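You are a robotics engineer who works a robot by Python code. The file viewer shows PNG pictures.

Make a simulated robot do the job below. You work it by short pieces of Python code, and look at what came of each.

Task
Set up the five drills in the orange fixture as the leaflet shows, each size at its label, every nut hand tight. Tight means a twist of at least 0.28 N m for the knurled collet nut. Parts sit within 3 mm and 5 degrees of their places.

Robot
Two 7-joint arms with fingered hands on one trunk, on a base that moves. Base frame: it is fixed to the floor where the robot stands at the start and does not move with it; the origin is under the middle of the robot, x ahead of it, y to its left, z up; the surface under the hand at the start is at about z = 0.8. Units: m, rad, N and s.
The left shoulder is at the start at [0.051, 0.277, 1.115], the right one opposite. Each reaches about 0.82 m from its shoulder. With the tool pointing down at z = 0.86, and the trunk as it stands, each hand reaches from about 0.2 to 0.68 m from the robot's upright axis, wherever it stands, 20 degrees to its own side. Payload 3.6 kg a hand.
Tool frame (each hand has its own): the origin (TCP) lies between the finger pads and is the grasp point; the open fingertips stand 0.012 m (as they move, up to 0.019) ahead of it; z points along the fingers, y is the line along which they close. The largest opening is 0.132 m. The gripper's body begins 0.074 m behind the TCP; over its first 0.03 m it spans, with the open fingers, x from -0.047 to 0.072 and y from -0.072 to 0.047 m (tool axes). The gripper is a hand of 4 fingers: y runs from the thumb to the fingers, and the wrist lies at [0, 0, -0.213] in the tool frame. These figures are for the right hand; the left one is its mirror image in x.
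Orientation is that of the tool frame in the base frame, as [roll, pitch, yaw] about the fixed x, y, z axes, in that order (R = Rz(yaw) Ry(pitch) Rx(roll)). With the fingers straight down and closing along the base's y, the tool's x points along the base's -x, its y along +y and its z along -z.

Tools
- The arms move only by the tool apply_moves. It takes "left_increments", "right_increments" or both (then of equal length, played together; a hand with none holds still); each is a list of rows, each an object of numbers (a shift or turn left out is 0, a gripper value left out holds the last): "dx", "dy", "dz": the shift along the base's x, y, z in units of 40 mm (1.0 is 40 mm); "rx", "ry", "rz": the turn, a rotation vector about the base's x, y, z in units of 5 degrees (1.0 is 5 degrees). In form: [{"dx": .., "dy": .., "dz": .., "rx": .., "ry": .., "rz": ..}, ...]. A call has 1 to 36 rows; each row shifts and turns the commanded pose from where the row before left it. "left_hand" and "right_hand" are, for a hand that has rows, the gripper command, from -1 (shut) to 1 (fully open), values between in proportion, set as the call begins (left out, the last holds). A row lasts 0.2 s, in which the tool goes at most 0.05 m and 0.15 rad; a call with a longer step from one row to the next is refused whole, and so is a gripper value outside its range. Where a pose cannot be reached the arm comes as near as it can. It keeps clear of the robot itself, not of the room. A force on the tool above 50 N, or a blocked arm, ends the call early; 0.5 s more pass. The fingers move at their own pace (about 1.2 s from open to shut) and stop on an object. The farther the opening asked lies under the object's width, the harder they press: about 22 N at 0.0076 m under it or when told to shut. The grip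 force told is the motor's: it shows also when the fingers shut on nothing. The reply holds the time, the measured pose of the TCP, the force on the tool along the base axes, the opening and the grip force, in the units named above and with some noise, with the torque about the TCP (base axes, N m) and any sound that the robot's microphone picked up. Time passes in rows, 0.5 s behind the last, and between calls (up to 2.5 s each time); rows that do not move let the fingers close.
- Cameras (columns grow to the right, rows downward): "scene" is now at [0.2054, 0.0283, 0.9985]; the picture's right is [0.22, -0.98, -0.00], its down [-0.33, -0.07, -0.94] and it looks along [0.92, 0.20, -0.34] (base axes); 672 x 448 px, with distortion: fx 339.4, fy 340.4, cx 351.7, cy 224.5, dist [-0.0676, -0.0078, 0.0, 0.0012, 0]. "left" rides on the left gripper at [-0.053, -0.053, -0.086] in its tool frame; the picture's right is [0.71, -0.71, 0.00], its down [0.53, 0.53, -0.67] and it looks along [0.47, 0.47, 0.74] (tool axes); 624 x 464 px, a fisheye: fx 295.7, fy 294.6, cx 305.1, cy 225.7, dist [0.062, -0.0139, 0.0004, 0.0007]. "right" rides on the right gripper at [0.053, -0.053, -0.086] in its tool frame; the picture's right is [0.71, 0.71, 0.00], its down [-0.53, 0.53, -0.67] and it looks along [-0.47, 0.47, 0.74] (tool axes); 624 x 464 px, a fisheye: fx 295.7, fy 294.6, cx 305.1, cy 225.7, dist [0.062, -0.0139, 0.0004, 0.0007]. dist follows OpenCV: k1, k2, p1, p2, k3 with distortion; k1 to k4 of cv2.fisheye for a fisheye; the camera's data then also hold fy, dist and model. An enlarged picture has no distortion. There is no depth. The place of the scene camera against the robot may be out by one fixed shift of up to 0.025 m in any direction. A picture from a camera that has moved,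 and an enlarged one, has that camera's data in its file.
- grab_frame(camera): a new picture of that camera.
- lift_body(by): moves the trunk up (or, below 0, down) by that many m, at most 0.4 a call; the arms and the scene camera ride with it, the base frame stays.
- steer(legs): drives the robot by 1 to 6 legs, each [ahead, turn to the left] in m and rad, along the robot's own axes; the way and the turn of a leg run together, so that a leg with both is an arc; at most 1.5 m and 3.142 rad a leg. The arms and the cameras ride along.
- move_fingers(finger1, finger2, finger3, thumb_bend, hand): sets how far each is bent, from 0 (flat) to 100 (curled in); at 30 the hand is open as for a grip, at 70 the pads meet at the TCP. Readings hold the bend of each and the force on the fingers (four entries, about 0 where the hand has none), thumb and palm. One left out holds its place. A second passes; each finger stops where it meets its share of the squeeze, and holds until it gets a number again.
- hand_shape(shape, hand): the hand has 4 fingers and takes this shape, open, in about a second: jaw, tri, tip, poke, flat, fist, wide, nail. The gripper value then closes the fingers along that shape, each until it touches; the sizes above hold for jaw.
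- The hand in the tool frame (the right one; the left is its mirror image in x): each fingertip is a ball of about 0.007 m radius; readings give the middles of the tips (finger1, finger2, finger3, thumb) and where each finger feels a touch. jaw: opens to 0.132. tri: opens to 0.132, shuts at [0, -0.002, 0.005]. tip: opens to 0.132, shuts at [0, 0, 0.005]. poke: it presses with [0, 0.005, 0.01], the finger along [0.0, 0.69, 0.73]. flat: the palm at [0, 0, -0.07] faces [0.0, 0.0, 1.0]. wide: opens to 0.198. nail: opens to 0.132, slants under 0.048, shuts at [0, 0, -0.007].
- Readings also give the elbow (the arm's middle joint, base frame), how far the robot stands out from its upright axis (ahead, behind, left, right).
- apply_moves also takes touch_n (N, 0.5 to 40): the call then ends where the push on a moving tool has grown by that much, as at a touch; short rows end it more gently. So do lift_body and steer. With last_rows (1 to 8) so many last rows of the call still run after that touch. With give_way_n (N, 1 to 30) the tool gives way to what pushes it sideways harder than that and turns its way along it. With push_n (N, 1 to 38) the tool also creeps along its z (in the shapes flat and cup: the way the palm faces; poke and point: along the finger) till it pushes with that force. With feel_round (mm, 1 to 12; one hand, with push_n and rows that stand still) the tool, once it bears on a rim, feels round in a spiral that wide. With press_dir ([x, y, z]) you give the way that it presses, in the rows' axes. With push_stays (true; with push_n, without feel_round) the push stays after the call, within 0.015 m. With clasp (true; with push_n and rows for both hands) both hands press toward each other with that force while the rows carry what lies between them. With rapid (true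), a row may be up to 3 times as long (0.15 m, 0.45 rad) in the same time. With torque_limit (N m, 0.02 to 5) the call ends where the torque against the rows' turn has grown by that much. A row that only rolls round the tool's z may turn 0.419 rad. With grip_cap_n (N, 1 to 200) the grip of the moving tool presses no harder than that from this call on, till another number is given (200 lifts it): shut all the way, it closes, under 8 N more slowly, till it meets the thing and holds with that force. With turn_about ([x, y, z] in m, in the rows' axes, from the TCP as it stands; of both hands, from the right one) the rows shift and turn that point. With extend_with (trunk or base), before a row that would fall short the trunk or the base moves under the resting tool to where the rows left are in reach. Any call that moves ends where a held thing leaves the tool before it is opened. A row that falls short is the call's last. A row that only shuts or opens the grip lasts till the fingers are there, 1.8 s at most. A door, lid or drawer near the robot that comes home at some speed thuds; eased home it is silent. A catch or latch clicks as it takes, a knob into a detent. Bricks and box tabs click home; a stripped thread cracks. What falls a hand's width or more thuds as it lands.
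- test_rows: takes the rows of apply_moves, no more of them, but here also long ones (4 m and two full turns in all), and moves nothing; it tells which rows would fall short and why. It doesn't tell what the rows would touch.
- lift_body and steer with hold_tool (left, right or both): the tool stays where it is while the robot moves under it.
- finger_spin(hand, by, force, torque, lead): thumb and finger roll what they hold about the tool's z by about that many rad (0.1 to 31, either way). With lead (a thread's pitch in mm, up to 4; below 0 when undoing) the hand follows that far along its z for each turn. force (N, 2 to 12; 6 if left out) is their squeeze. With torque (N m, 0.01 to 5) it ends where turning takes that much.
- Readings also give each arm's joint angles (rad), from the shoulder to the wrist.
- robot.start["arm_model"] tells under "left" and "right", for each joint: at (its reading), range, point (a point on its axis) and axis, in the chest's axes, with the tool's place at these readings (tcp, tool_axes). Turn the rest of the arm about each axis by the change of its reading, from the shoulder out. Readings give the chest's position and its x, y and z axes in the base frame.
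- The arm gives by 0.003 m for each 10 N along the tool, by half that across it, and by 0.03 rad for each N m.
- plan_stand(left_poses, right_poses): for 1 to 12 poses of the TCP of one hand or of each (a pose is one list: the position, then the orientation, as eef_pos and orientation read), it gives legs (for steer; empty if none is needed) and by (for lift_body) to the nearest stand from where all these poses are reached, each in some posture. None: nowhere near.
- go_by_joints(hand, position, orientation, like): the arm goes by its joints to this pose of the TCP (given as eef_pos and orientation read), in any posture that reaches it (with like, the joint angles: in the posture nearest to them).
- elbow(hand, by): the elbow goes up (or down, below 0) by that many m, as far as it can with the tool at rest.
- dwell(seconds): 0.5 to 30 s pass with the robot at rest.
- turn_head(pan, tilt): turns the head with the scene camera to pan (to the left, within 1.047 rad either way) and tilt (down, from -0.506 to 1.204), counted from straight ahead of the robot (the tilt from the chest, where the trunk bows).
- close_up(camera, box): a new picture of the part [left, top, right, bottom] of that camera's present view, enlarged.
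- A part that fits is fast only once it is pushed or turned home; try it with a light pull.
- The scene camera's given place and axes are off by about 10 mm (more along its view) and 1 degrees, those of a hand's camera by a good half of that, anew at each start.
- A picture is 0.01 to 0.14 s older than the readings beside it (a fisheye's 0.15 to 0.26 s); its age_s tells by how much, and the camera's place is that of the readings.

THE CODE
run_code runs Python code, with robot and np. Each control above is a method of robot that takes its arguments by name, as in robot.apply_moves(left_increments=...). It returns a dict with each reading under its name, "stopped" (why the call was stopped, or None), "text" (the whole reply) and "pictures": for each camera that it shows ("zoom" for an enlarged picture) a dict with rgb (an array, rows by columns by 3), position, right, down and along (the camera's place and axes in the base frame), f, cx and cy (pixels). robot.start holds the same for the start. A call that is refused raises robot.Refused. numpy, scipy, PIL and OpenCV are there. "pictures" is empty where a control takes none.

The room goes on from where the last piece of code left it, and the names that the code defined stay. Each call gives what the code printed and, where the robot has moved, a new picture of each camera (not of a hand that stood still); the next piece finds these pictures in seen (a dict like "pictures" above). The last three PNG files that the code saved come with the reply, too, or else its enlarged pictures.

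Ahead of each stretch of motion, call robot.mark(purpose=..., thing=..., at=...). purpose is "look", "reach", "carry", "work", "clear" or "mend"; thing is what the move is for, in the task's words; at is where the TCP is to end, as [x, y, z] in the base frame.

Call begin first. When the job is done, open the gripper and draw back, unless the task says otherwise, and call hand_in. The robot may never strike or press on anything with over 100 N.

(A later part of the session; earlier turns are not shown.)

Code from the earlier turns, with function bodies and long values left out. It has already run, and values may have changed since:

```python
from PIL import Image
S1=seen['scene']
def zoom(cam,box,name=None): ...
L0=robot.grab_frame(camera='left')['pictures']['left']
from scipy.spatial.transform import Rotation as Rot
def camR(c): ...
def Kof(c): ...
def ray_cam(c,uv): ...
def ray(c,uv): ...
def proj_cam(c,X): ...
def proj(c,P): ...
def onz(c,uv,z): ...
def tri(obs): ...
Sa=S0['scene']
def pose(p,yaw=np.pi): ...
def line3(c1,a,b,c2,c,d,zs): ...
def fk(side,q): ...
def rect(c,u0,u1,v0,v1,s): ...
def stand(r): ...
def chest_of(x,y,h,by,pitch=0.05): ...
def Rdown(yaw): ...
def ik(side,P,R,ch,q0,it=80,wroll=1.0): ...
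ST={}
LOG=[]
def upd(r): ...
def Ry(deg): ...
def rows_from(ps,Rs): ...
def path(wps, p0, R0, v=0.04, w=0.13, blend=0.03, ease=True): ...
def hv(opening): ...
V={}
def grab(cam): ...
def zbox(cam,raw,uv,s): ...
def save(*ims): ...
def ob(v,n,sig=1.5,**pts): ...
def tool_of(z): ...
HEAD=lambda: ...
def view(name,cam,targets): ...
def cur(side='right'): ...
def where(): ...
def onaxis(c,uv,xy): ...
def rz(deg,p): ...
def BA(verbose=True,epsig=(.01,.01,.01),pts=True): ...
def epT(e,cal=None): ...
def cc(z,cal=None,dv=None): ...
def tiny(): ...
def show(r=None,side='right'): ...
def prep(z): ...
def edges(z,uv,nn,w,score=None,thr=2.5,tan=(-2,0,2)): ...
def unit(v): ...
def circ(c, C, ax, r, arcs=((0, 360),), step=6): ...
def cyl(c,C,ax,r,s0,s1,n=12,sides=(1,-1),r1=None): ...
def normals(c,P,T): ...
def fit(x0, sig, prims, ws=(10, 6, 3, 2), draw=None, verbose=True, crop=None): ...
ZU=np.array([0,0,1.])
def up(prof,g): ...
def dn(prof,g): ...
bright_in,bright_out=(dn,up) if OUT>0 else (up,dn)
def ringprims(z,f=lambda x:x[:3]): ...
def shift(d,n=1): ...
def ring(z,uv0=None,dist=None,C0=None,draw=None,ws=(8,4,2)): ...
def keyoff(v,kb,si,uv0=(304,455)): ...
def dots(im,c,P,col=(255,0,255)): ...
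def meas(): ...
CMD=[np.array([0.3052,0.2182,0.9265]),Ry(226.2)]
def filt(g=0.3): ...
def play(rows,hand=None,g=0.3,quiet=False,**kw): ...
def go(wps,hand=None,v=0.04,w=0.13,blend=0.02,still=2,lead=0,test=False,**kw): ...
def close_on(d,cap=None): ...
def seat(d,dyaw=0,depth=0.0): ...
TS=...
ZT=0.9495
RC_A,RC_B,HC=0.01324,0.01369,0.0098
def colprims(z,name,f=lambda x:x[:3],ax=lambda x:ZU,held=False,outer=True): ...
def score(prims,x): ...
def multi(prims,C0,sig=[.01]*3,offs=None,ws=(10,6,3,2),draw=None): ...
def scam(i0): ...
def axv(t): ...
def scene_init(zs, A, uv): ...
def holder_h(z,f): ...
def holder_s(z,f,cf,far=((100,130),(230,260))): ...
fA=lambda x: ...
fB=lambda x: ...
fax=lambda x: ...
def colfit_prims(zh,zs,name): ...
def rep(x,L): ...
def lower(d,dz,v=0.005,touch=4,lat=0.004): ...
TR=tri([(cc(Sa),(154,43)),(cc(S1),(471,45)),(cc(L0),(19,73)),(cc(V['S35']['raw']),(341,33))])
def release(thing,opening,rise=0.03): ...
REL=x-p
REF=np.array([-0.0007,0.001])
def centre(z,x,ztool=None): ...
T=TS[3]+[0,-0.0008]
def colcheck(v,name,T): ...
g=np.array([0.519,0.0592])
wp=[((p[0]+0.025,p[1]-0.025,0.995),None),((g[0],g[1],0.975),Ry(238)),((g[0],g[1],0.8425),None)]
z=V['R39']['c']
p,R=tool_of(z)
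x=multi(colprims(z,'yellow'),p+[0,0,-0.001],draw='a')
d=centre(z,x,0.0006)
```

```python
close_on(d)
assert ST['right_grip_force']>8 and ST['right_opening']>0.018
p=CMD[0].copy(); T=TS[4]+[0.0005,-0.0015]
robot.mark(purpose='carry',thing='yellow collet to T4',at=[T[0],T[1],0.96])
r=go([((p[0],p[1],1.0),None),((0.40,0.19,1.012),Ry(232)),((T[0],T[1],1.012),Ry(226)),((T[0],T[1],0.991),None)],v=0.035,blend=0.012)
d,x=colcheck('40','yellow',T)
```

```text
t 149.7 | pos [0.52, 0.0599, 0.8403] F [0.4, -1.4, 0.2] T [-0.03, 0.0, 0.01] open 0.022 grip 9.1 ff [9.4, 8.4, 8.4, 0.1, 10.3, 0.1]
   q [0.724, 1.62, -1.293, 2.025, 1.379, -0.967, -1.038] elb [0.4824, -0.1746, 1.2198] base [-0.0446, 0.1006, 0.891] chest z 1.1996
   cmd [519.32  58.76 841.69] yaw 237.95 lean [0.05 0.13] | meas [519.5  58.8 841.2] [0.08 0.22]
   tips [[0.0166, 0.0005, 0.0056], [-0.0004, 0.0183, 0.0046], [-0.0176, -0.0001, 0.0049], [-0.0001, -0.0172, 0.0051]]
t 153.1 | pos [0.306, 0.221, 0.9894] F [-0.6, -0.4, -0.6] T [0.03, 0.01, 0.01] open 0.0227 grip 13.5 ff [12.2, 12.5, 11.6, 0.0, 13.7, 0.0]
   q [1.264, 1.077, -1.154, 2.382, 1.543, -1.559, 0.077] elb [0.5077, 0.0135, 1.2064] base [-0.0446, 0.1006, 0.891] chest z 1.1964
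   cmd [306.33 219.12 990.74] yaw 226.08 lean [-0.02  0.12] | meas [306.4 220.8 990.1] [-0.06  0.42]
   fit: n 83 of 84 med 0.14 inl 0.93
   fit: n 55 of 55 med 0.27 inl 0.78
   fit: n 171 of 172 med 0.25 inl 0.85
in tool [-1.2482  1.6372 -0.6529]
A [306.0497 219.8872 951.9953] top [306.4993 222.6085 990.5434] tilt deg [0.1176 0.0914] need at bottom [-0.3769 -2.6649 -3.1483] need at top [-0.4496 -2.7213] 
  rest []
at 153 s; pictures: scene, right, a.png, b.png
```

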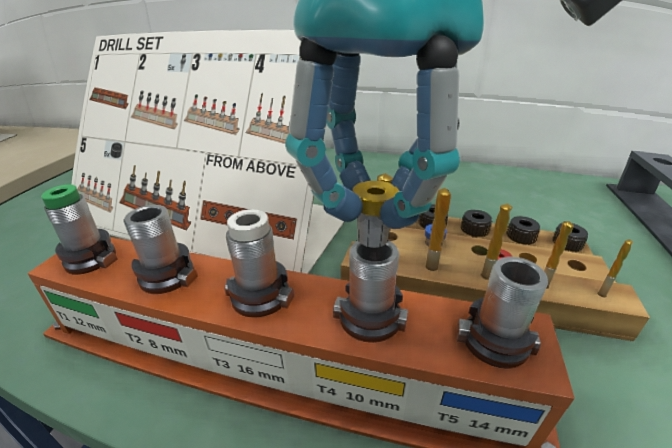

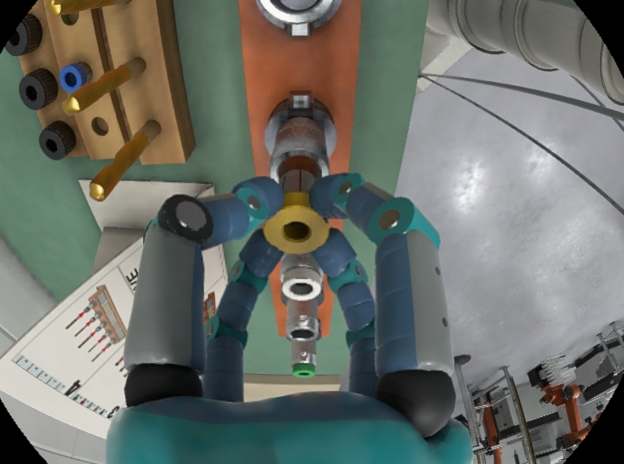

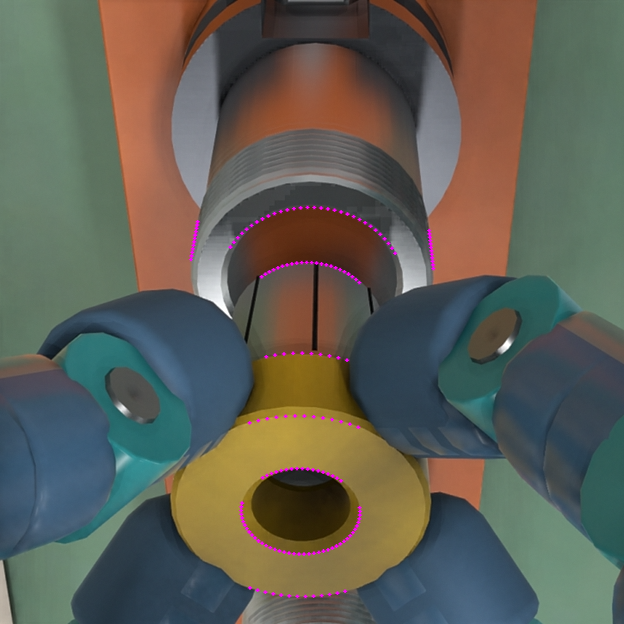

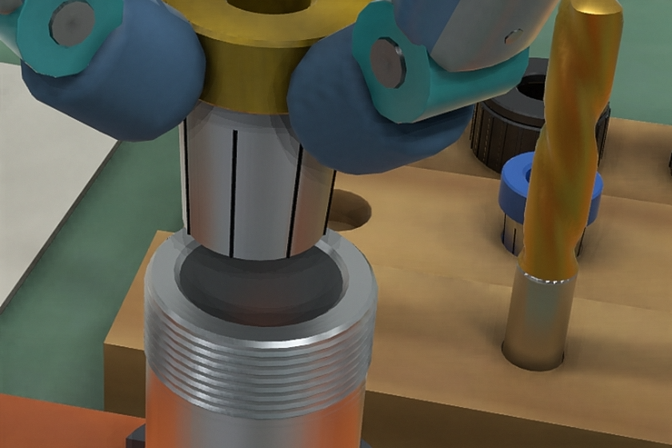

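```python
r=lower([-0.0004,-0.0010],-0.035)
assert CMD[0][2]<0.9625
view('R41','right',{'c':((300,185),150)})
release('yellow collet',0.044)
RT=0.0161;RF=0.0153
tiny()
```

```text
t 155.3 | pos [0.3063, 0.2191, 0.9568] F [-0.9, 1.6, 0.6] T [0.02, 0.04, 0.05] open 0.0221 grip 14.4 ff [12.6, 14.8, 11.8, 0.0, 13.5, 0.0]
   q [1.201, 1.052, -1.206, 2.372, 1.443, -1.532, 0.072] elb [0.5114, 0.0094, 1.1859] base [-0.0446, 0.1006, 0.891] chest z 1.1964
   >> ["stopped in row 9 (right hand): the force on the tool changed by as much as was asked; the commanded pose now lies on the row's line, as far along as the tool got"]
   cmd [305.91 218.21 958.16] yaw 226.14 lean [-0.01  0.08] | meas [305.8 218.4 958.2] [ 0.02 -0.03]
at 157 s; pictures: scene, right, t.png
```

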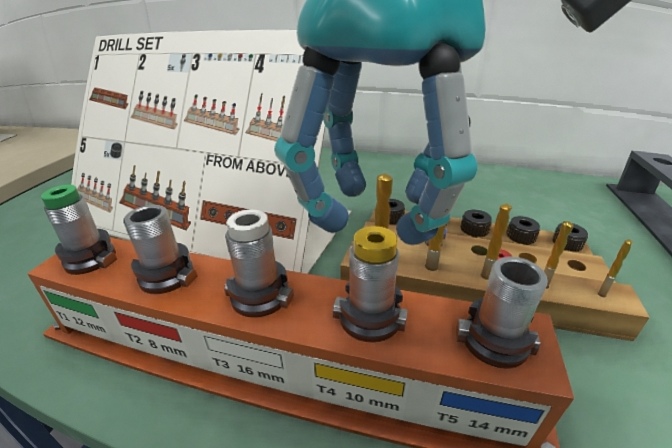

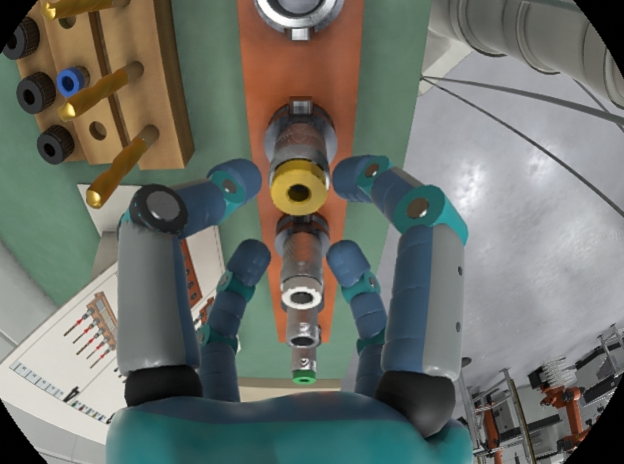

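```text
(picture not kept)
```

```python
seen_=set()
for L in LOG:
    if 'right_bend' in L:
        k=round(L['right_opening'],2)
        if k not in seen_: seen_.add(k); print(L['right_opening'],L['right_bend'],L['right_fingertips'][1])
def pin(v,uv,plane,off):
    z=V[v]['raw']; c=cc(z); p,R=tool_of(z); o=R.T@(c['position']-p); d=R.T@ray(c,uv)[0]; t=(off-o[plane])/d[plane]; return np.round((o+t*d)*1000,1)
for v,o,k1,m1,kt,mt in (('R4',.075,(447,201),(403,152),(131,202),(197,166)),('R13',.056,(430,204),(385,162),(148,202),(214,177)),('R31',.048,(420,207),(374,168),(158,204),(224,183)),('R33',.021,(389,219),(347,187),(187,215),(254,203))):
    print(o,'f1 knuckle',pin(v,k1,1,-0.009),'mid',pin(v,m1,1,-0.008),'thumb knuckle',pin(v,kt,0,0.010),'mid',pin(v,mt,0,0.009))
```

```text
0.132 [30.0, 30.0, 30.0, 30.0] [0.0, 0.0722, 0.0044]
0.0751 [47.0, 47.0, 47.0, 47.0] [0.0004, 0.0446, 0.0053]
0.0561 [53.0, 53.0, 53.0, 53.0] [-0.0003, 0.0353, 0.0049]
0.0266 [63.0, 63.0, 63.0, 62.0] [0.0003, 0.019, 0.0056]
0.0425 [57.0, 57.0, 57.0, 57.0] [-0.0001, 0.0284, 0.0052]
0.0246 [63.0, 63.0, 62.0, 62.0] [-0.0001, 0.0184, 0.0049]
0.0478 [56.0, 56.0, 55.0, 56.0] [-0.0006, 0.03, 0.0047]
0.075 f1 knuckle [ 57.3  -9.  -42.3] mid [ 53.6  -8.  -14.6] thumb knuckle [ 10.  -57.4 -43.7] mid [  9.  -48.  -17.2]
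0.056 f1 knuckle [ 53.7  -9.  -40.2] mid [ 47.3  -8.  -13.1] thumb knuckle [ 10.  -54.2 -40.9] mid [  9.  -41.9 -16.7]
0.048 f1 knuckle [ 51.3  -9.  -39.2] mid [ 43.3  -8.  -12.1] thumb knuckle [ 10.  -52.  -39.7] mid [  9.  -38.3 -16.2]
0.021 f1 knuckle [ 43.2  -9.  -36.8] mid [ 32.5  -8.  -11.5] thumb knuckle [ 10.  -44.6 -37.5] mid [  9.  -26.5 -15.6]
at 157 s; pictures: none, as the robot has not moved
```

```python
def finger_pts(o):
    kn=np.interp(o,[.021,.048,.056,.075,.132],[.044,.052,.054,.0575,.064]); kz=np.interp(o,[.021,.075,.132],[-.037,-.043,-.046])
    md=np.interp(o,[.0,.021,.048,.056,.075,.132],[.021,.030,.041,.0445,.051,.072]); tip=o/2+0.007
    J=np.array([[.035,-.071],[kn,kz],[md,-.0135],[tip,.005]]); rad=[.010,.0105,.0088,.008]; P=[];Rr=[]
    for i in range(3):
        for s in np.linspace(0,1,8): P.append(J[i]+(J[i+1]-J[i])*s); Rr.append(rad[i]+(rad[i+1]-rad[i])*s)
    return np.array(P),np.array(Rr)
def hand_pts(os_):
    out={}
    for n,(u,o) in zip(('f1','f2','f3','th'),zip(((1,0),(0,1),(-1,0),(0,-1)),os_)):
        P,r=finger_pts(o); out[n]=(np.c_[P[:,0]*u[0],P[:,0]*u[1],P[:,1]],r)
    a=np.radians(np.arange(0,360,10)); B=[np.c_[rr*np.cos(a),rr*np.sin(a),np.full(36,z)] for z in(-.080,-.09,-.1,-.115) for rr in(0,.02,.039)]
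    out['body']=(np.concatenate(B),np.full(432,.008))
    out['cam']=(np.array([[.06,-.06,-.09],[.066,-.066,-.1],[.04,-.04,-.10]]),np.array([.02,.02,.008])); return out
def clear(p,R,os_,obst):
    res={}
    for n,(P,r) in hand_pts(os_).items():
        W=p+P@R.T
        for on,ob_ in obst.items():
            if ob_[0]=='cyl': _,xy,rr,top=ob_; dr=np.linalg.norm(W[:,:2]-xy,axis=1)-rr; dz=W[:,2]-top
            else: _,x0,x1,top=ob_; dr=np.maximum(x0-W[:,0],W[:,0]-x1); dz=W[:,2]-top
            d=np.where((dr>0)&(dz>0),np.hypot(dr,dz),np.maximum(dr,dz))-r; res[n+'-'+on]=round(d.min()*1000,1)
    return dict(sorted(res.items(),key=lambda k:k[1])[:5])
OBST={'d12':('cyl',(0.4436,0.1185),.006,.927),'d10':('cyl',(0.4444,0.0585),.005,.916),'dblock':('box',0.417,0.4673,0.8358),'cblock':('box',0.4932,0.544,0.8175),'blue':('cyl',(0.5175,0.179),.0137,.8405),'n3':('cyl',(0.588,0.119),.021,.831)}
def Rtilt(yaw,th): 
    R=Ry(yaw); ax=R[:,1]*np.sign(R[1,1]); return Rot.from_rotvec(ax*np.radians(th)).as_matrix()@R
red=np.array([0.4822,0.101,0.8405])
for th in (15,18,21):
  for dl in (4,8,12):
    for o in (0.046,0.052):
        R=Rtilt(180+dl,th); p=red+[0.0008,0,-0.0042]-R@[0,0,0.005]
        print(th,dl,o,clear(p,R,[o]*4,OBST))
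```

```text
15 4 0.046 {'f1-dblock': np.float64(0.3), 'f3-cblock': np.float64(3.0), 'f1-d12': np.float64(3.7), 'f2-dblock': np.float64(5.6), 'th-dblock': np.float64(9.8)}
15 4 0.052 {'f1-dblock': np.float64(1.0), 'f3-cblock': np.float64(2.3), 'f1-d12': np.float64(3.8), 'f2-dblock': np.float64(5.4), 'th-dblock': np.float64(10.0)}
15 8 0.046 {'f1-dblock': np.float64(0.3), 'f3-cblock': np.float64(3.0), 'f2-dblock': np.float64(3.5), 'f1-d12': np.float64(6.4), 'body-d12': np.float64(11.1)}
15 8 0.052 {'f1-dblock': np.float64(1.0), 'f3-cblock': np.float64(2.3), 'f2-dblock': np.float64(3.1), 'f1-d12': np.float64(6.4), 'body-d12': np.float64(11.1)}
15 12 0.046 {'f1-dblock': np.float64(0.3), 'f2-dblock': np.float64(1.5), 'f3-cblock': np.float64(3.0), 'f1-d12': np.float64(8.9), 'body-d12': np.float64(10.6)}
15 12 0.052 {'f2-dblock': np.float64(0.9), 'f1-dblock': np.float64(1.0), 'f3-cblock': np.float64(2.3), 'f1-d12': np.float64(8.9), 'body-d12': np.float64(10.6)}
18 4 0.046 {'f3-cblock': np.float64(1.5), 'f1-dblock': np.float64(1.8), 'f1-d12': np.float64(3.9), 'f2-dblock': np.float64(5.6), 'th-dblock': np.float64(9.8)}
18 4 0.052 {'f3-cblock': np.float64(0.6), 'f1-dblock': np.float64(2.7), 'f1-d12': np.float64(3.8), 'f2-dblock': np.float64(5.4), 'th-dblock': np.float64(10.0)}
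18 8 0.046 {'f3-cblock': np.float64(1.5), 'f1-dblock': np.float64(1.8), 'f2-dblock': np.float64(3.5), 'f1-d12': np.float64(6.4), 'th-cblock': np.float64(11.7)}
18 8 0.052 {'f3-cblock': np.float64(0.6), 'f1-dblock': np.float64(2.7), 'f2-dblock': np.float64(3.1), 'f1-d12': np.float64(6.3), 'th-cblock': np.float64(11.6)}
18 12 0.046 {'f2-dblock': np.float64(1.5), 'f3-cblock': np.float64(1.5), 'f1-dblock': np.float64(1.8), 'f1-d12': np.float64(8.8), 'th-cblock': np.float64(11.2)}
18 12 0.052 {'f3-cblock': np.float64(0.6), 'f2-dblock': np.float64(0.9), 'f1-dblock': np.float64(2.7), 'f1-d12': np.float64(8.9), 'th-cblock': np.float64(11.1)}
21 4 0.046 {'f3-cblock': np.float64(0.0), 'f1-dblock': np.float64(3.3), 'f1-d12': np.float64(4.6), 'f2-dblock': np.float64(5.6), 'th-dblock': np.float64(9.8)}
21 4 0.052 {'f3-cblock': np.float64(-1.0), 'f1-d12': np.float64(4.3), 'f1-dblock': np.float64(4.3), 'f2-dblock': np.float64(5.4), 'th-dblock': np.float64(10.0)}
21 8 0.046 {'f3-cblock': np.float64(0.0), 'f1-dblock': np.float64(3.3), 'f2-dblock': np.float64(3.5), 'f1-d12': np.float64(6.8), 'th-cblock': np.float64(11.7)}
21 8 0.052 {'f3-cblock': np.float64(-1.0), 'f2-dblock': np.float64(3.1), 'f1-dblock': np.float64(4.3), 'f1-d12': np.float64(6.6), 'th-cblock': np.float64(11.6)}
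21 12 0.046 {'f3-cblock': np.float64(0.0), 'f2-dblock': np.float64(1.5), 'f1-dblock': np.float64(3.3), 'f1-d12': np.float64(9.0), 'th-cblock': np.float64(11.2)}
21 12 0.052 {'f3-cblock': np.float64(-1.0), 'f2-dblock': np.float64(0.9), 'f1-dblock': np.float64(4.3), 'f1-d12': np.float64(8.9), 'th-cblock': np.float64(11.1)}
at 157 s; pictures: none, as the robot has not moved
```

```python
RR=Rtilt(187,17); pg=red+[0.0008,0,-0.0042]-RR@[0,0,0.005]
print(pg,clear(pg,RR,[.048]*4,OBST))
p=CMD[0].copy()
robot.mark(purpose='reach',thing='red collet',at=list(pg))
wp=[((p[0]+0.03,p[1]-0.008,0.995),None),((pg[0]+0.012,pg[1],0.975),RR),((pg[0]+0.002,pg[1],pg[2]+0.025),None)]
t=robot.test_rows(right_increments=rows_from(*path(wp,CMD[0],CMD[1],0.03,0.13,0.012))); print(t['text'].split('\n')[0]); assert 'every row' in t['text']
r=go(wp,v=0.03,blend=0.012,hand=hv(0.048))
view('R42','right',{'c':(red,104),'all':((320,200),300)})
view('S42','scene',{'hand':((0.47,0.1,0.9),130)})
z=V['R42']['c']; x=multi(colprims(z,'red'),red,draw='a'); p,R=tool_of(z); print('red',x*1000,'tool',p*1000)
Image.fromarray(V['R42']['all']['rgb']).save('b.png');Image.fromarray(V['S42']['hand']['rgb']).save('c.png')
```

```text
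[0.4845 0.1012 0.8411] {'f1-dblock': np.float64(1.6), 'f3-cblock': np.float64(1.7), 'f2-dblock': np.float64(3.9), 'f1-d12': np.float64(5.7), 'th-dblock': np.float64(11.5)}
every row is in reach
t 160.5 | pos [0.4857, 0.1014, 0.8661] F [0.8, 0.0, -0.2] T [0.0, -0.03, 0.01] open 0.0482 grip 0.0 ff [0.0, 0.0, 0.0, 0.0, 0.0, 0.1]
   q [0.813, 1.51, -1.218, 1.887, 1.766, -1.196, -0.337] elb [0.4931, -0.1463, 1.2009] base [-0.0446, 0.1006, 0.891] chest z 1.1944
   cmd [486.15 101.14 866.39] yaw 187.1 lean [-16.58  -2.05] | meas [485.5 101.  867.1] [-16.48  -2.06]
   fit: n 128 of 128 med 0.3 inl 0.86
red [483.716  101.2349 841.0304] tool [485.2007 100.6981 867.1052]
at 161 s; pictures: scene, right, a.png, b.png, c.png
```

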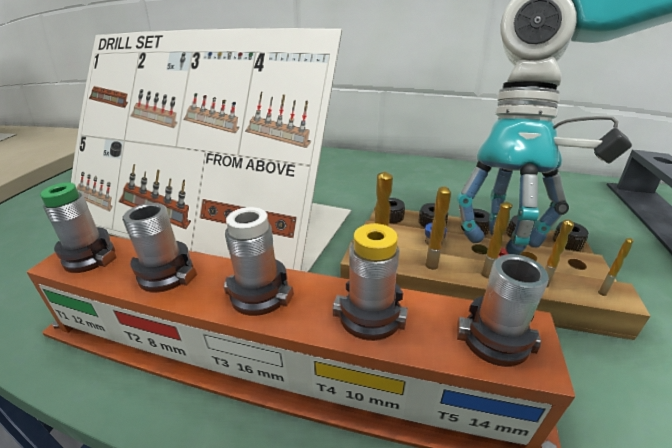

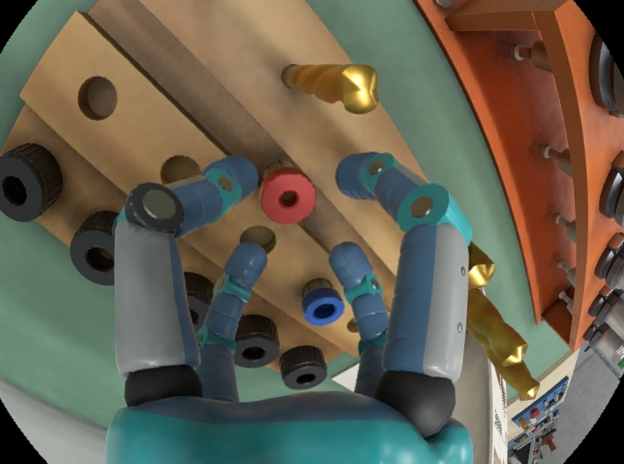

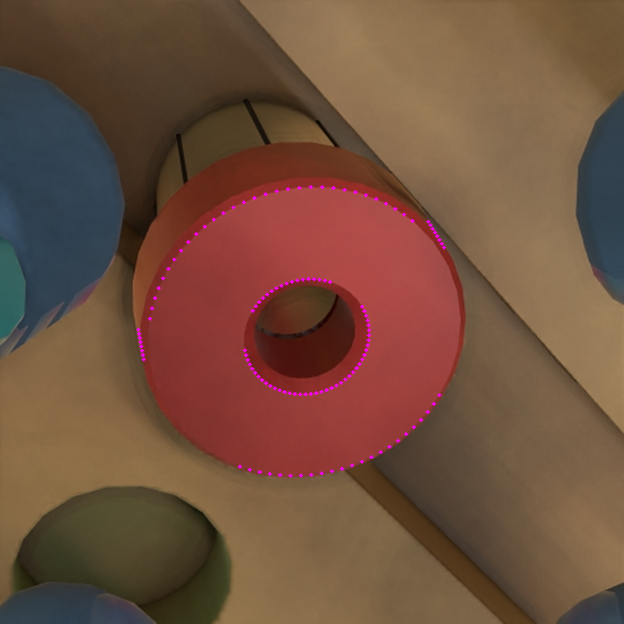

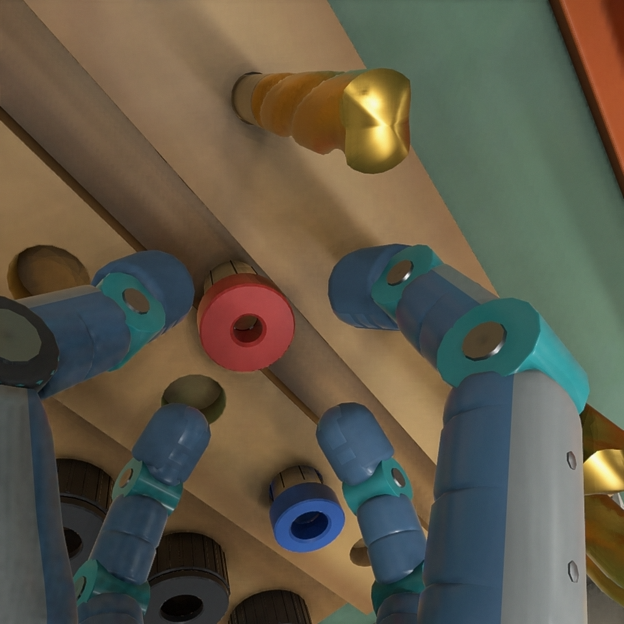

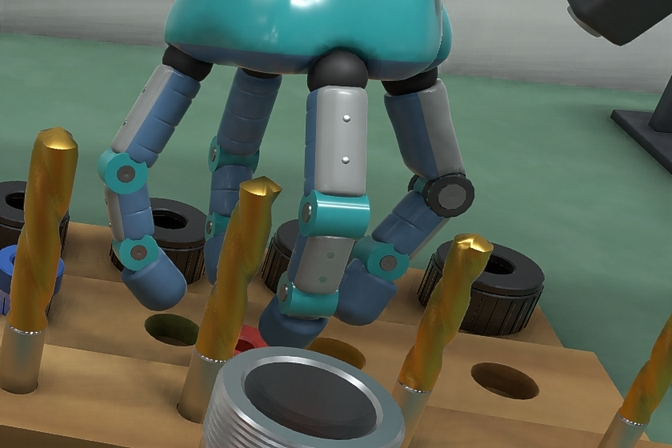

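```python
REF=np.array([-0.0011,0.0015])
d=(x+[0.0005,0,-0.0042])-(p+R@[*REF,0.005]); print(d*1000)
r=lower(d,d[2],v=0.006,touch=3,lat=0.008)
view('R43','right',{'c':((300,215),130)})
z=V['R43']['c']; p,R=tool_of(z); x=multi(colprims(z,'red'),red,draw='a'); print('tips middle rel. to collet top',((p+R@[*REF,0.005])-x)*1000)
```

```text
[ -0.3988  -0.9076 -25.1728]
t 162.0 | pos [0.4865, 0.0993, 0.8392] F [0.3, -0.4, -0.3] T [0.0, 0.01, 0.01] open 0.0482 grip 0.1 ff [0.1, 0.1, 0.0, 0.1, 0.1, 0.1]
   q [0.777, 1.464, -1.236, 1.841, 1.731, -1.157, -0.353] elb [0.5006, -0.1417, 1.1863] base [-0.0446, 0.1006, 0.891] chest z 1.1944
   cmd [485.95 100.1  841.03] yaw 187.21 lean [-16.57  -2.05] | meas [486.4  99.8 840.6] [-16.53  -2.07]
   fit: n 128 of 128 med 0.29 inl 0.86
tips middle rel. to collet top [ 1.7913 -0.9084 -3.7534]
at 162 s; pictures: scene, right, a.png
```

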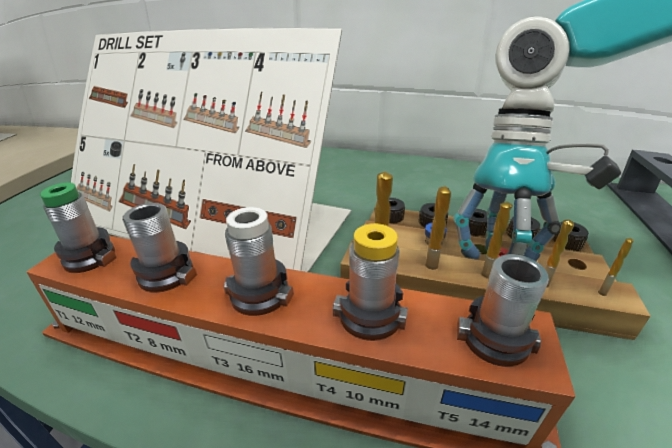

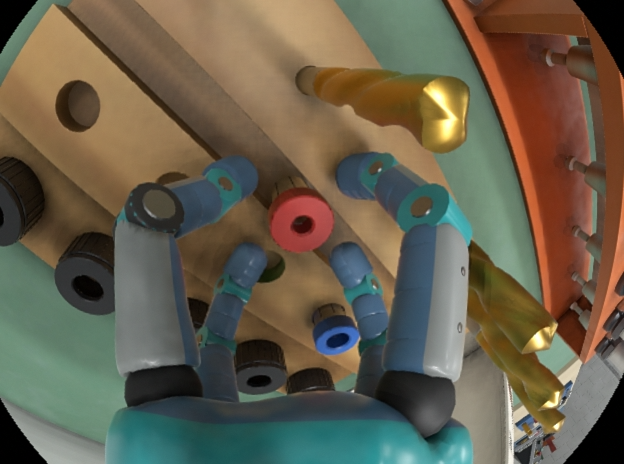

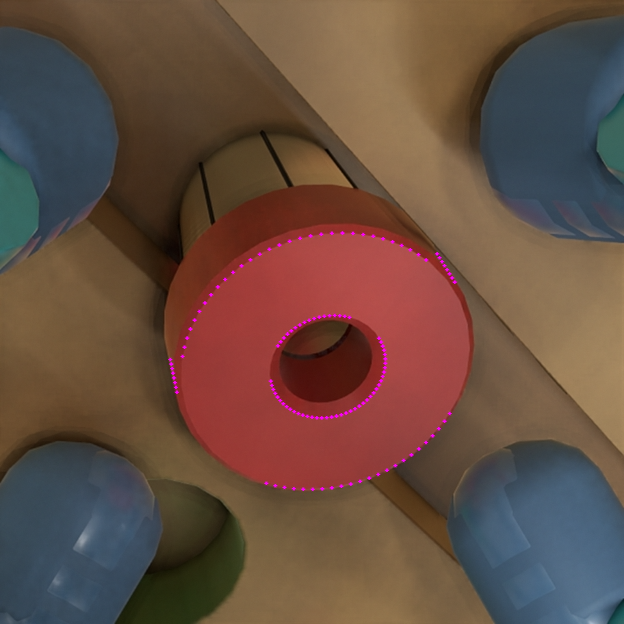

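```python
play(shift([-0.0015,0.0008,-0.0003]),quiet=True,g=0)
r=upd(robot.move_fingers(finger2=70,thumb_bend=70,hand='right')); show(r); print(ST['right_fingertips'],ST['right_bend'])
view('R44','right',{'c':((300,215),130)})
z=V['R44']['c']; p,R=tool_of(z); x=multi(colprims(z,'red',held=True),red,draw='a'); print('tips middle rel. to collet top',((p+R@[*REF,0.005])-x)*1000)
```

```text
t 163.9 | pos [0.4845, 0.1008, 0.8403] F [0.4, -1.2, 0.6] T [-0.01, -0.02, -0.01] open 0.0185 grip 4.1 ff [0.0, 3.2, 0.0, 0.0, 4.0, 0.0]
   q [0.778, 1.464, -1.234, 1.847, 1.73, -1.159, -0.346] elb [0.4973, -0.1397, 1.184] base [-0.0446, 0.1006, 0.891] chest z 1.1944
[[0.0312, -0.0002, 0.0055], [-0.0005, 0.0239, 0.0083], [-0.0306, -0.0009, 0.0049], [0.0, -0.0128, 0.0083]] [55.0, 58.0, 55.0, 69.0]
   fit: n 35 of 84 med 0.44 inl 0.77
tips middle rel. to collet top [-0.0618 -5.4365 10.0264]
at 164 s; pictures: scene, right, a.png
```

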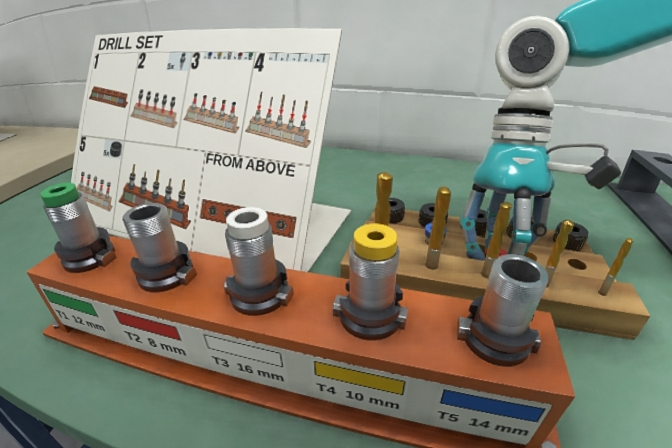

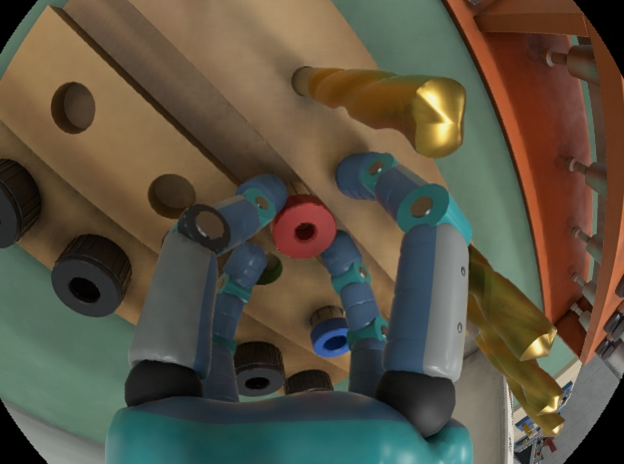

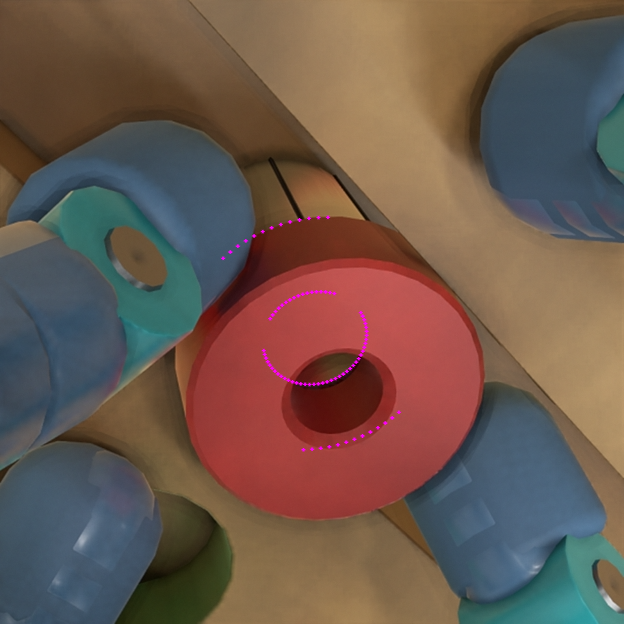

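```python
c=cc(z); C0=c['position']+ray(c,(339,398))[0]*0.114
P=[(z,lambda x,c:circ(c,x[:3],axv(x[3:5]),0.0053,arcs=((-40,41),(80,281)),step=5)),(z,lambda x,c:circ(c,x[:3],axv(x[3:5]),RC_A,arcs=((-30,61),(150,240)),step=4)),(z,lambda x,c:circ(c,x[:3]-axv(x[3:5])*HC,axv(x[3:5]),RC_B,arcs=((-10,40),),step=4)),(z,lambda x,c:circ(c,x[:3]-axv(x[3:5])*0.0354,axv(x[3:5]),0.0088,arcs=((-15,50),),step=4))]
x=multi(P,np.r_[C0,0,0],sig=[.01,.01,.01,.05,.05],draw='a'); print(x[:3]*1000,np.degrees(x[3:5]),'in tool',R.T@(x[:3]-p)*1000)
print([l for l in r['text'].split('\n') if 'touch' in l or 'feel' in l])
```

```text
fit: n 91 of 134 med 0.43 inl 0.68
[483.5107 102.006  845.0799] [-0.2208  1.1535] in tool [ 3.3309  2.1677 -3.5333]
['right_touch: [-, [-0.0005, 0.0194, 0.0088], -, [-0.0016, -0.0078, 0.0085]]']
at 164 s; pictures: a.png
```

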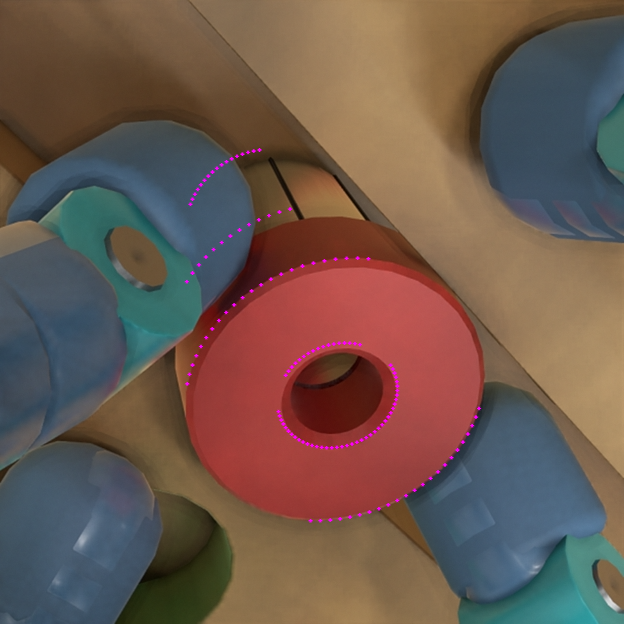

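```python
C0=c['position']+ray(c,(339,398))[0]*0.120
P=[(z,lambda x,c:circ(c,x[:3],axv(x[3:5]),0.0053,arcs=((-40,41),(80,281)),step=5)),(z,lambda x,c:circ(c,x[:3],axv(x[3:5]),RC_A,arcs=((-70,100),(130,230)),step=4)),(z,lambda x,c:circ(c,x[:3]-axv(x[3:5])*HC,axv(x[3:5]),RC_B,arcs=((-60,0),),step=4)),(z,lambda x,c:circ(c,x[:3]-axv(x[3:5])*0.0354,axv(x[3:5]),0.0088,arcs=((-55,-5),),step=4))]
x=multi(P,np.r_[C0,0,0.02],sig=[.01,.01,.01,.05,.05],draw='a',ws=(7,5,3,2),offs=((0,0),(0,4),(0,-4))); print(x[:3]*1000,np.degrees(x[3:5]),'in tool',R.T@(x[:3]-p)*1000)
```

```text
fit: n 152 of 154 med 0.23 inl 0.95
[484.6527 105.07   840.7023] [0.3855 0.2528] in tool [0.6084 5.0627 0.2166]
at 164 s; pictures: a.png
```

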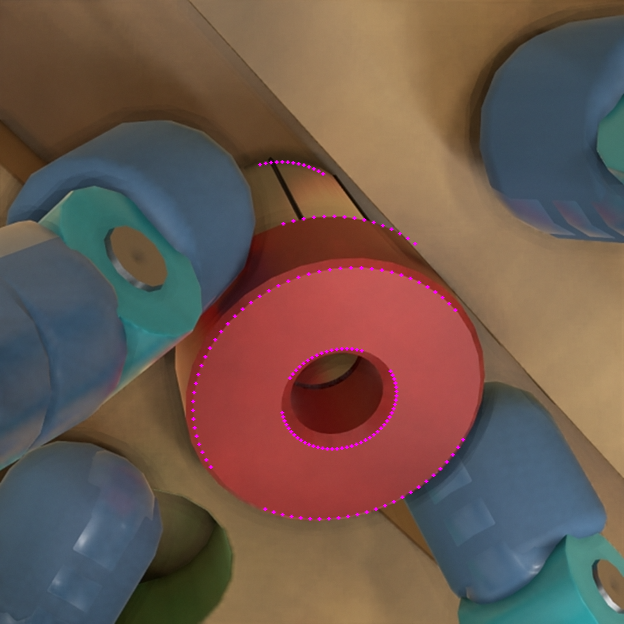

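```python
off=x[:3]-p; RED_T=R.T@off
p=CMD[0].copy(); T=TS[2]-off[:2]
robot.mark(purpose='carry',thing='red collet to T2',at=[T[0],T[1],0.966])
r=go([((p[0]+0.001,p[1],p[2]+0.03),None),((p[0]+0.004,p[1],1.012),None),((0.36,0.27,1.018),None),((T[0],T[1],1.016),None),((T[0],T[1],0.992),None)],v=0.028,blend=0.012)
print([l for l in r['text'].split('\n') if 'touch' in l])
view('R45','right',{'c':((300,195),150)}); view('S45','scene',{'c':((*TS[2],0.96),85)})
save(V['R45']['c'],V['S45']['c'])
```

```text
t 168.8 | pos [0.3027, 0.3958, 0.991] F [-0.5, -0.2, -1.0] T [0.01, 0.02, -0.03] open 0.0161 grip 5.7 ff [0.0, 5.2, 0.0, 0.0, 5.3, 0.0]
   q [1.403, 0.688, -1.203, 1.557, 1.796, -1.494, 0.325] elb [0.4642, 0.1312, 1.1933] base [-0.0446, 0.1006, 0.891] chest z 1.1913
   cmd [302.36 394.94 991.9 ] yaw 187.23 lean [-16.56  -2.09] | meas [302.5 395.1 991.7] [-16.53  -2.18]
['right_touch: [-, [0.0012, 0.0319, 0.0049], -, [-0.0005, 0.0049, 0.0011]]']
at 169 s; pictures: scene, right, a.png, b.png
```

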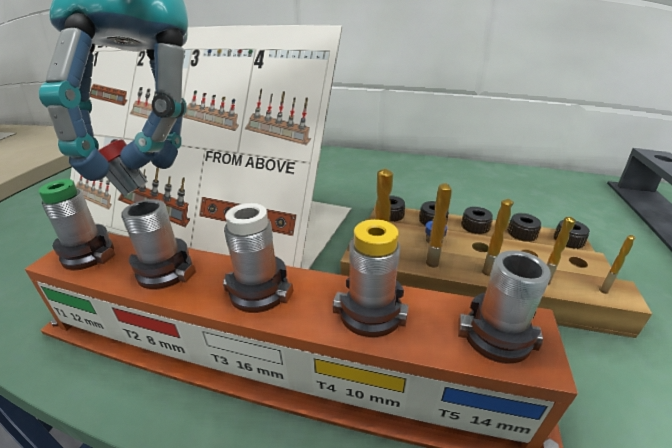

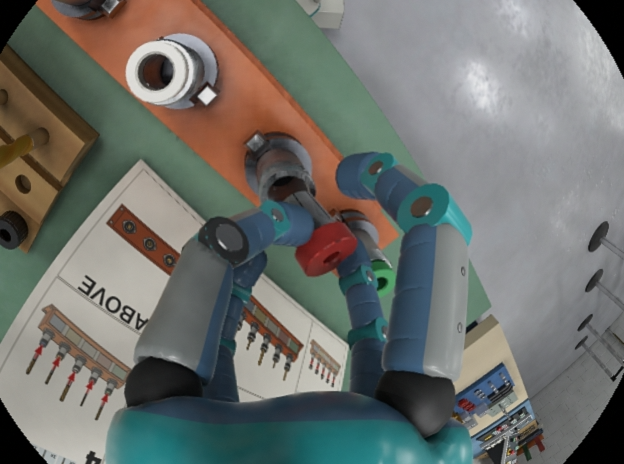

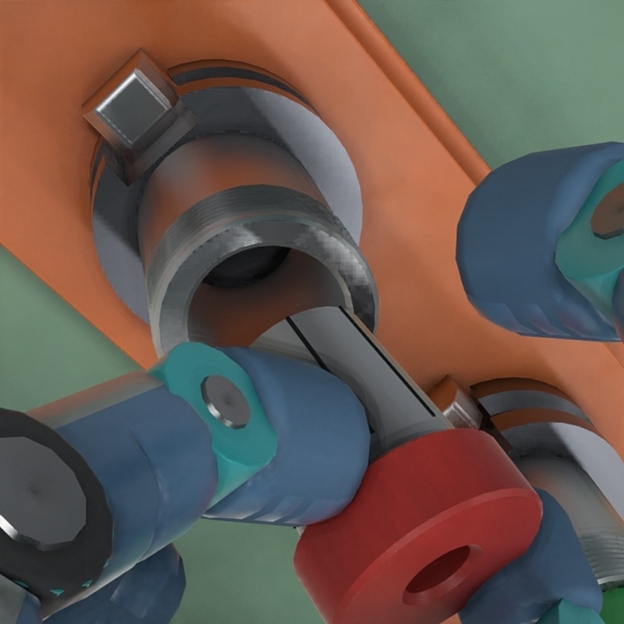

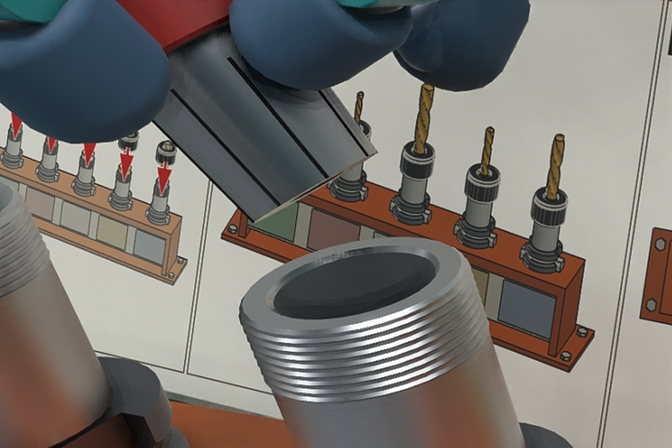

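```python
print(ST['right_bend'],ST['right_fingertips'])
view('R46','right',{'c':((318,225),130)}); view('S46','scene',{'c':((120,175),100)})
zh,zs=V['R46']['c'],V['S46']['c']; save(zh,zs)
for z in (V['R45']['c'],zh): print(z['position'],z['age_s'])
```

```text
[55.0, 52.0, 55.0, 77.0] [[0.0312, -0.0002, 0.0055], [0.0005, 0.033, 0.0118], [-0.0306, -0.0009, 0.0049], [-0.0004, 0.0, 0.0005]]
[0.2836 0.3388 1.0891] 0.205
[0.2836 0.3388 1.0891] 0.205
at 169 s; pictures: a.png, b.png
```

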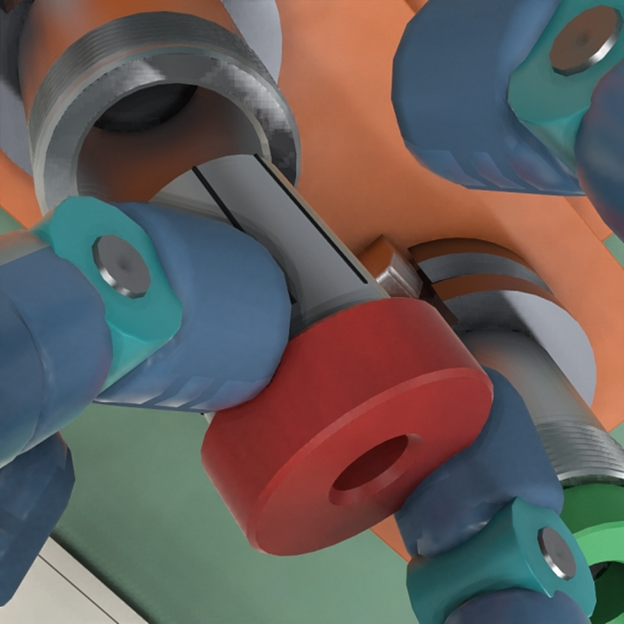

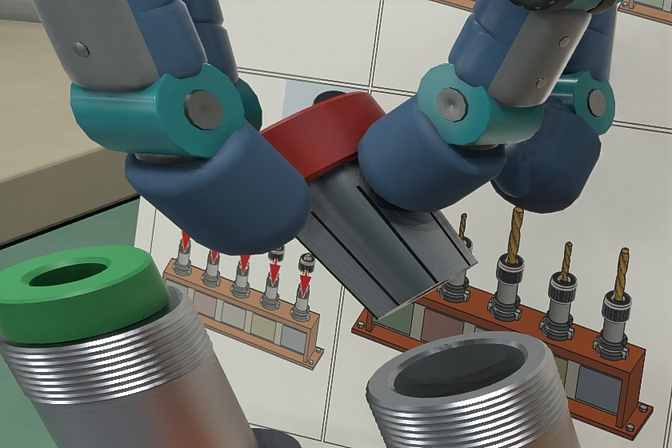

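```python
ch=cc(zh); cs=cc(zs); p,R=tool_of(zh)
A0=ring(V['R45']['c'],C0=onz(cc(V['R45']['c']),(265,320),ZT)); print('A',A0)
sh=scene_init(zs,np.r_[TS[2],ZT],(459,372)); cs['position']=cs['position']+sh
top=tri([(ch,(376,469)),(cs,(318,112))]); print(top)
botc=cs['position']+ray(cs,(428,292))[0]*0.24
# bottom centre: on the scene ray, one collet length from the top
dd=ray(cs,(428,292))[0]; ts=np.linspace(0.2,0.32,600); Q=cs['position']+ts[:,None]*dd; L=np.linalg.norm(Q-top[0],axis=1)
for i in np.where(np.diff(np.sign(L-0.0354)))[0]: print('bottom cand',Q[i],proj(ch,Q[i]),'axis',unit(top[0]-Q[i]))
print(L.min(),Q[L.argmin()],proj(ch,Q[L.argmin()]))
```

```text
fit: n 53 of 71 med 0.35 inl 0.77
A [0.3031 0.4012 0.9473]
(array([0.3001, 0.411 , 0.9992]), [1.8, 1.8])
bottom cand [0.2936 0.3908 0.9709] [[213.5082 146.0371]] axis [0.1845 0.5699 0.8007]
bottom cand [0.3027 0.4021 0.9651] [[205.9626 250.2413]] axis [-0.0724  0.251   0.9653]
0.03453103135244711 [0.2982 0.3966 0.9679] [[209.4772 201.705 ]]
at 169 s; pictures: none, as the robot has not moved
```

```python
cf=scam(8); fax=lambda x:axv(x[6:8])
z45=V['R45']['c']
P=[(zh,lambda x,c:circ(c,fB(x),fax(x),0.0053,step=8)),(zh,lambda x,c:circ(c,fB(x),fax(x),RC_A,arcs=((-80,80),),step=6)),(zh,lambda x,c:circ(c,fB(x)-fax(x)*HC,fax(x),RC_B,arcs=((-80,-10),),step=5)),(zh,lambda x,c:cyl(c,fB(x),fax(x),RC_B,-0.001,-0.009,n=8)),
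   (zh,lambda x,c:circ(c,fB(x)-fax(x)*0.0354,fax(x),0.0088,arcs=((-55,30),),step=5)),
   (z45,lambda x,c:circ(c,fA(x),ZU,RF/1.26,arcs=((-60,61),),step=4),bright_out),(z45,lambda x,c:cyl(c,fA(x),ZU,RT,-0.0015,-0.011,n=12)),
   (zs,lambda x,c:circ(c,fA(x),ZU,RF/1.26,arcs=((-60,61),),step=5),None,cf),(zs,lambda x,c:circ(c,fA(x),ZU,RF,arcs=((130,230),),step=5),None,cf),(zs,lambda x,c:cyl(c,fA(x),ZU,RT-0.0002,-0.0015,-0.008,n=10),None,cf),
   (zs,lambda x,c:cyl(c,fB(x),fax(x),0.0099,-0.024,-0.0345,n=12,r1=0.0089),None,cf),(zs,lambda x,c:circ(c,fB(x)-fax(x)*0.0354,fax(x),0.0088,arcs=((-70,71),),step=8),None,cf),(zs,lambda x,c:circ(c,fB(x),fax(x),RC_B-0.0002,arcs=((-50,51),),step=8),None,cf)]
A0=np.array([0.3025,0.400,ZT]); best=None
for ty in (0.33,0.40,0.47):
  for tx in (0,0.08):
    x0=np.r_[A0,ch['position']+ray(ch,(376,469))[0]*0.1165,tx,ty,scene_init(zs,A0,(459,372)),0,0,0]
    x=fit(x0,np.r_[[.005]*6,[.1]*2,[.005]*3,[.002]*3],P,ws=(22,14,8,4,2),verbose=False)
    sc=0
    for pr in P:
        c=cc(pr[0]); c=pr[3](x,c) if len(pr)>3 else c; uv,nn=normals(c,*pr[1](x,c)); e,ok=edges(pr[0],uv,nn,2); sc+=(ok&(np.linalg.norm(e-uv,axis=1)<0.9)).sum()
    print(sc,np.round(x[:6]*1000,1),np.round(np.degrees(np.arctan(x[6:8])),1))
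    if best is None or sc>best[0]: best=(sc,x)
x=fit(best[1],np.r_[[.005]*6,[.1]*2,[.005]*3,[.002]*3],P,ws=(2,),draw='acb'); d=rep(x,0.0354)
```

```text
157 [303.8 402.7 943.2 300.1 416.  995.1] [-0.5 26.8]
147 [ 303.   400.9  948.4  297.7  410.6 1002.8] [ 1.2 25.8]
188 [303.3 401.5 946.5 300.1 416.1 994.9] [-0.5 26.9]
146 [ 302.6  400.6  949.4  296.7  408.2 1005.6] [ 3.3 27.6]
130 [303.4 401.7 945.8 298.2 411.3 999.5] [ 3.2 32.2]
146 [ 303.3  401.5  946.7  297.6  409.8 1001.8] [ 5.9 34. ]
   fit: n 265 of 294 med 0.39 inl 0.75
A [303.2846 401.4842 946.5576] top [300.1071 416.066  994.9758] tilt deg [-0.5748 29.0582] need at bottom [  2.8608   1.4295 -16.8477] need at top [  3.1775 -14.5818] 
  rest [ -2.2398  -6.5304  -5.6972   6.8364 -11.241   -0.0382]
at 169 s; pictures: a.png, c.png, b.png
```

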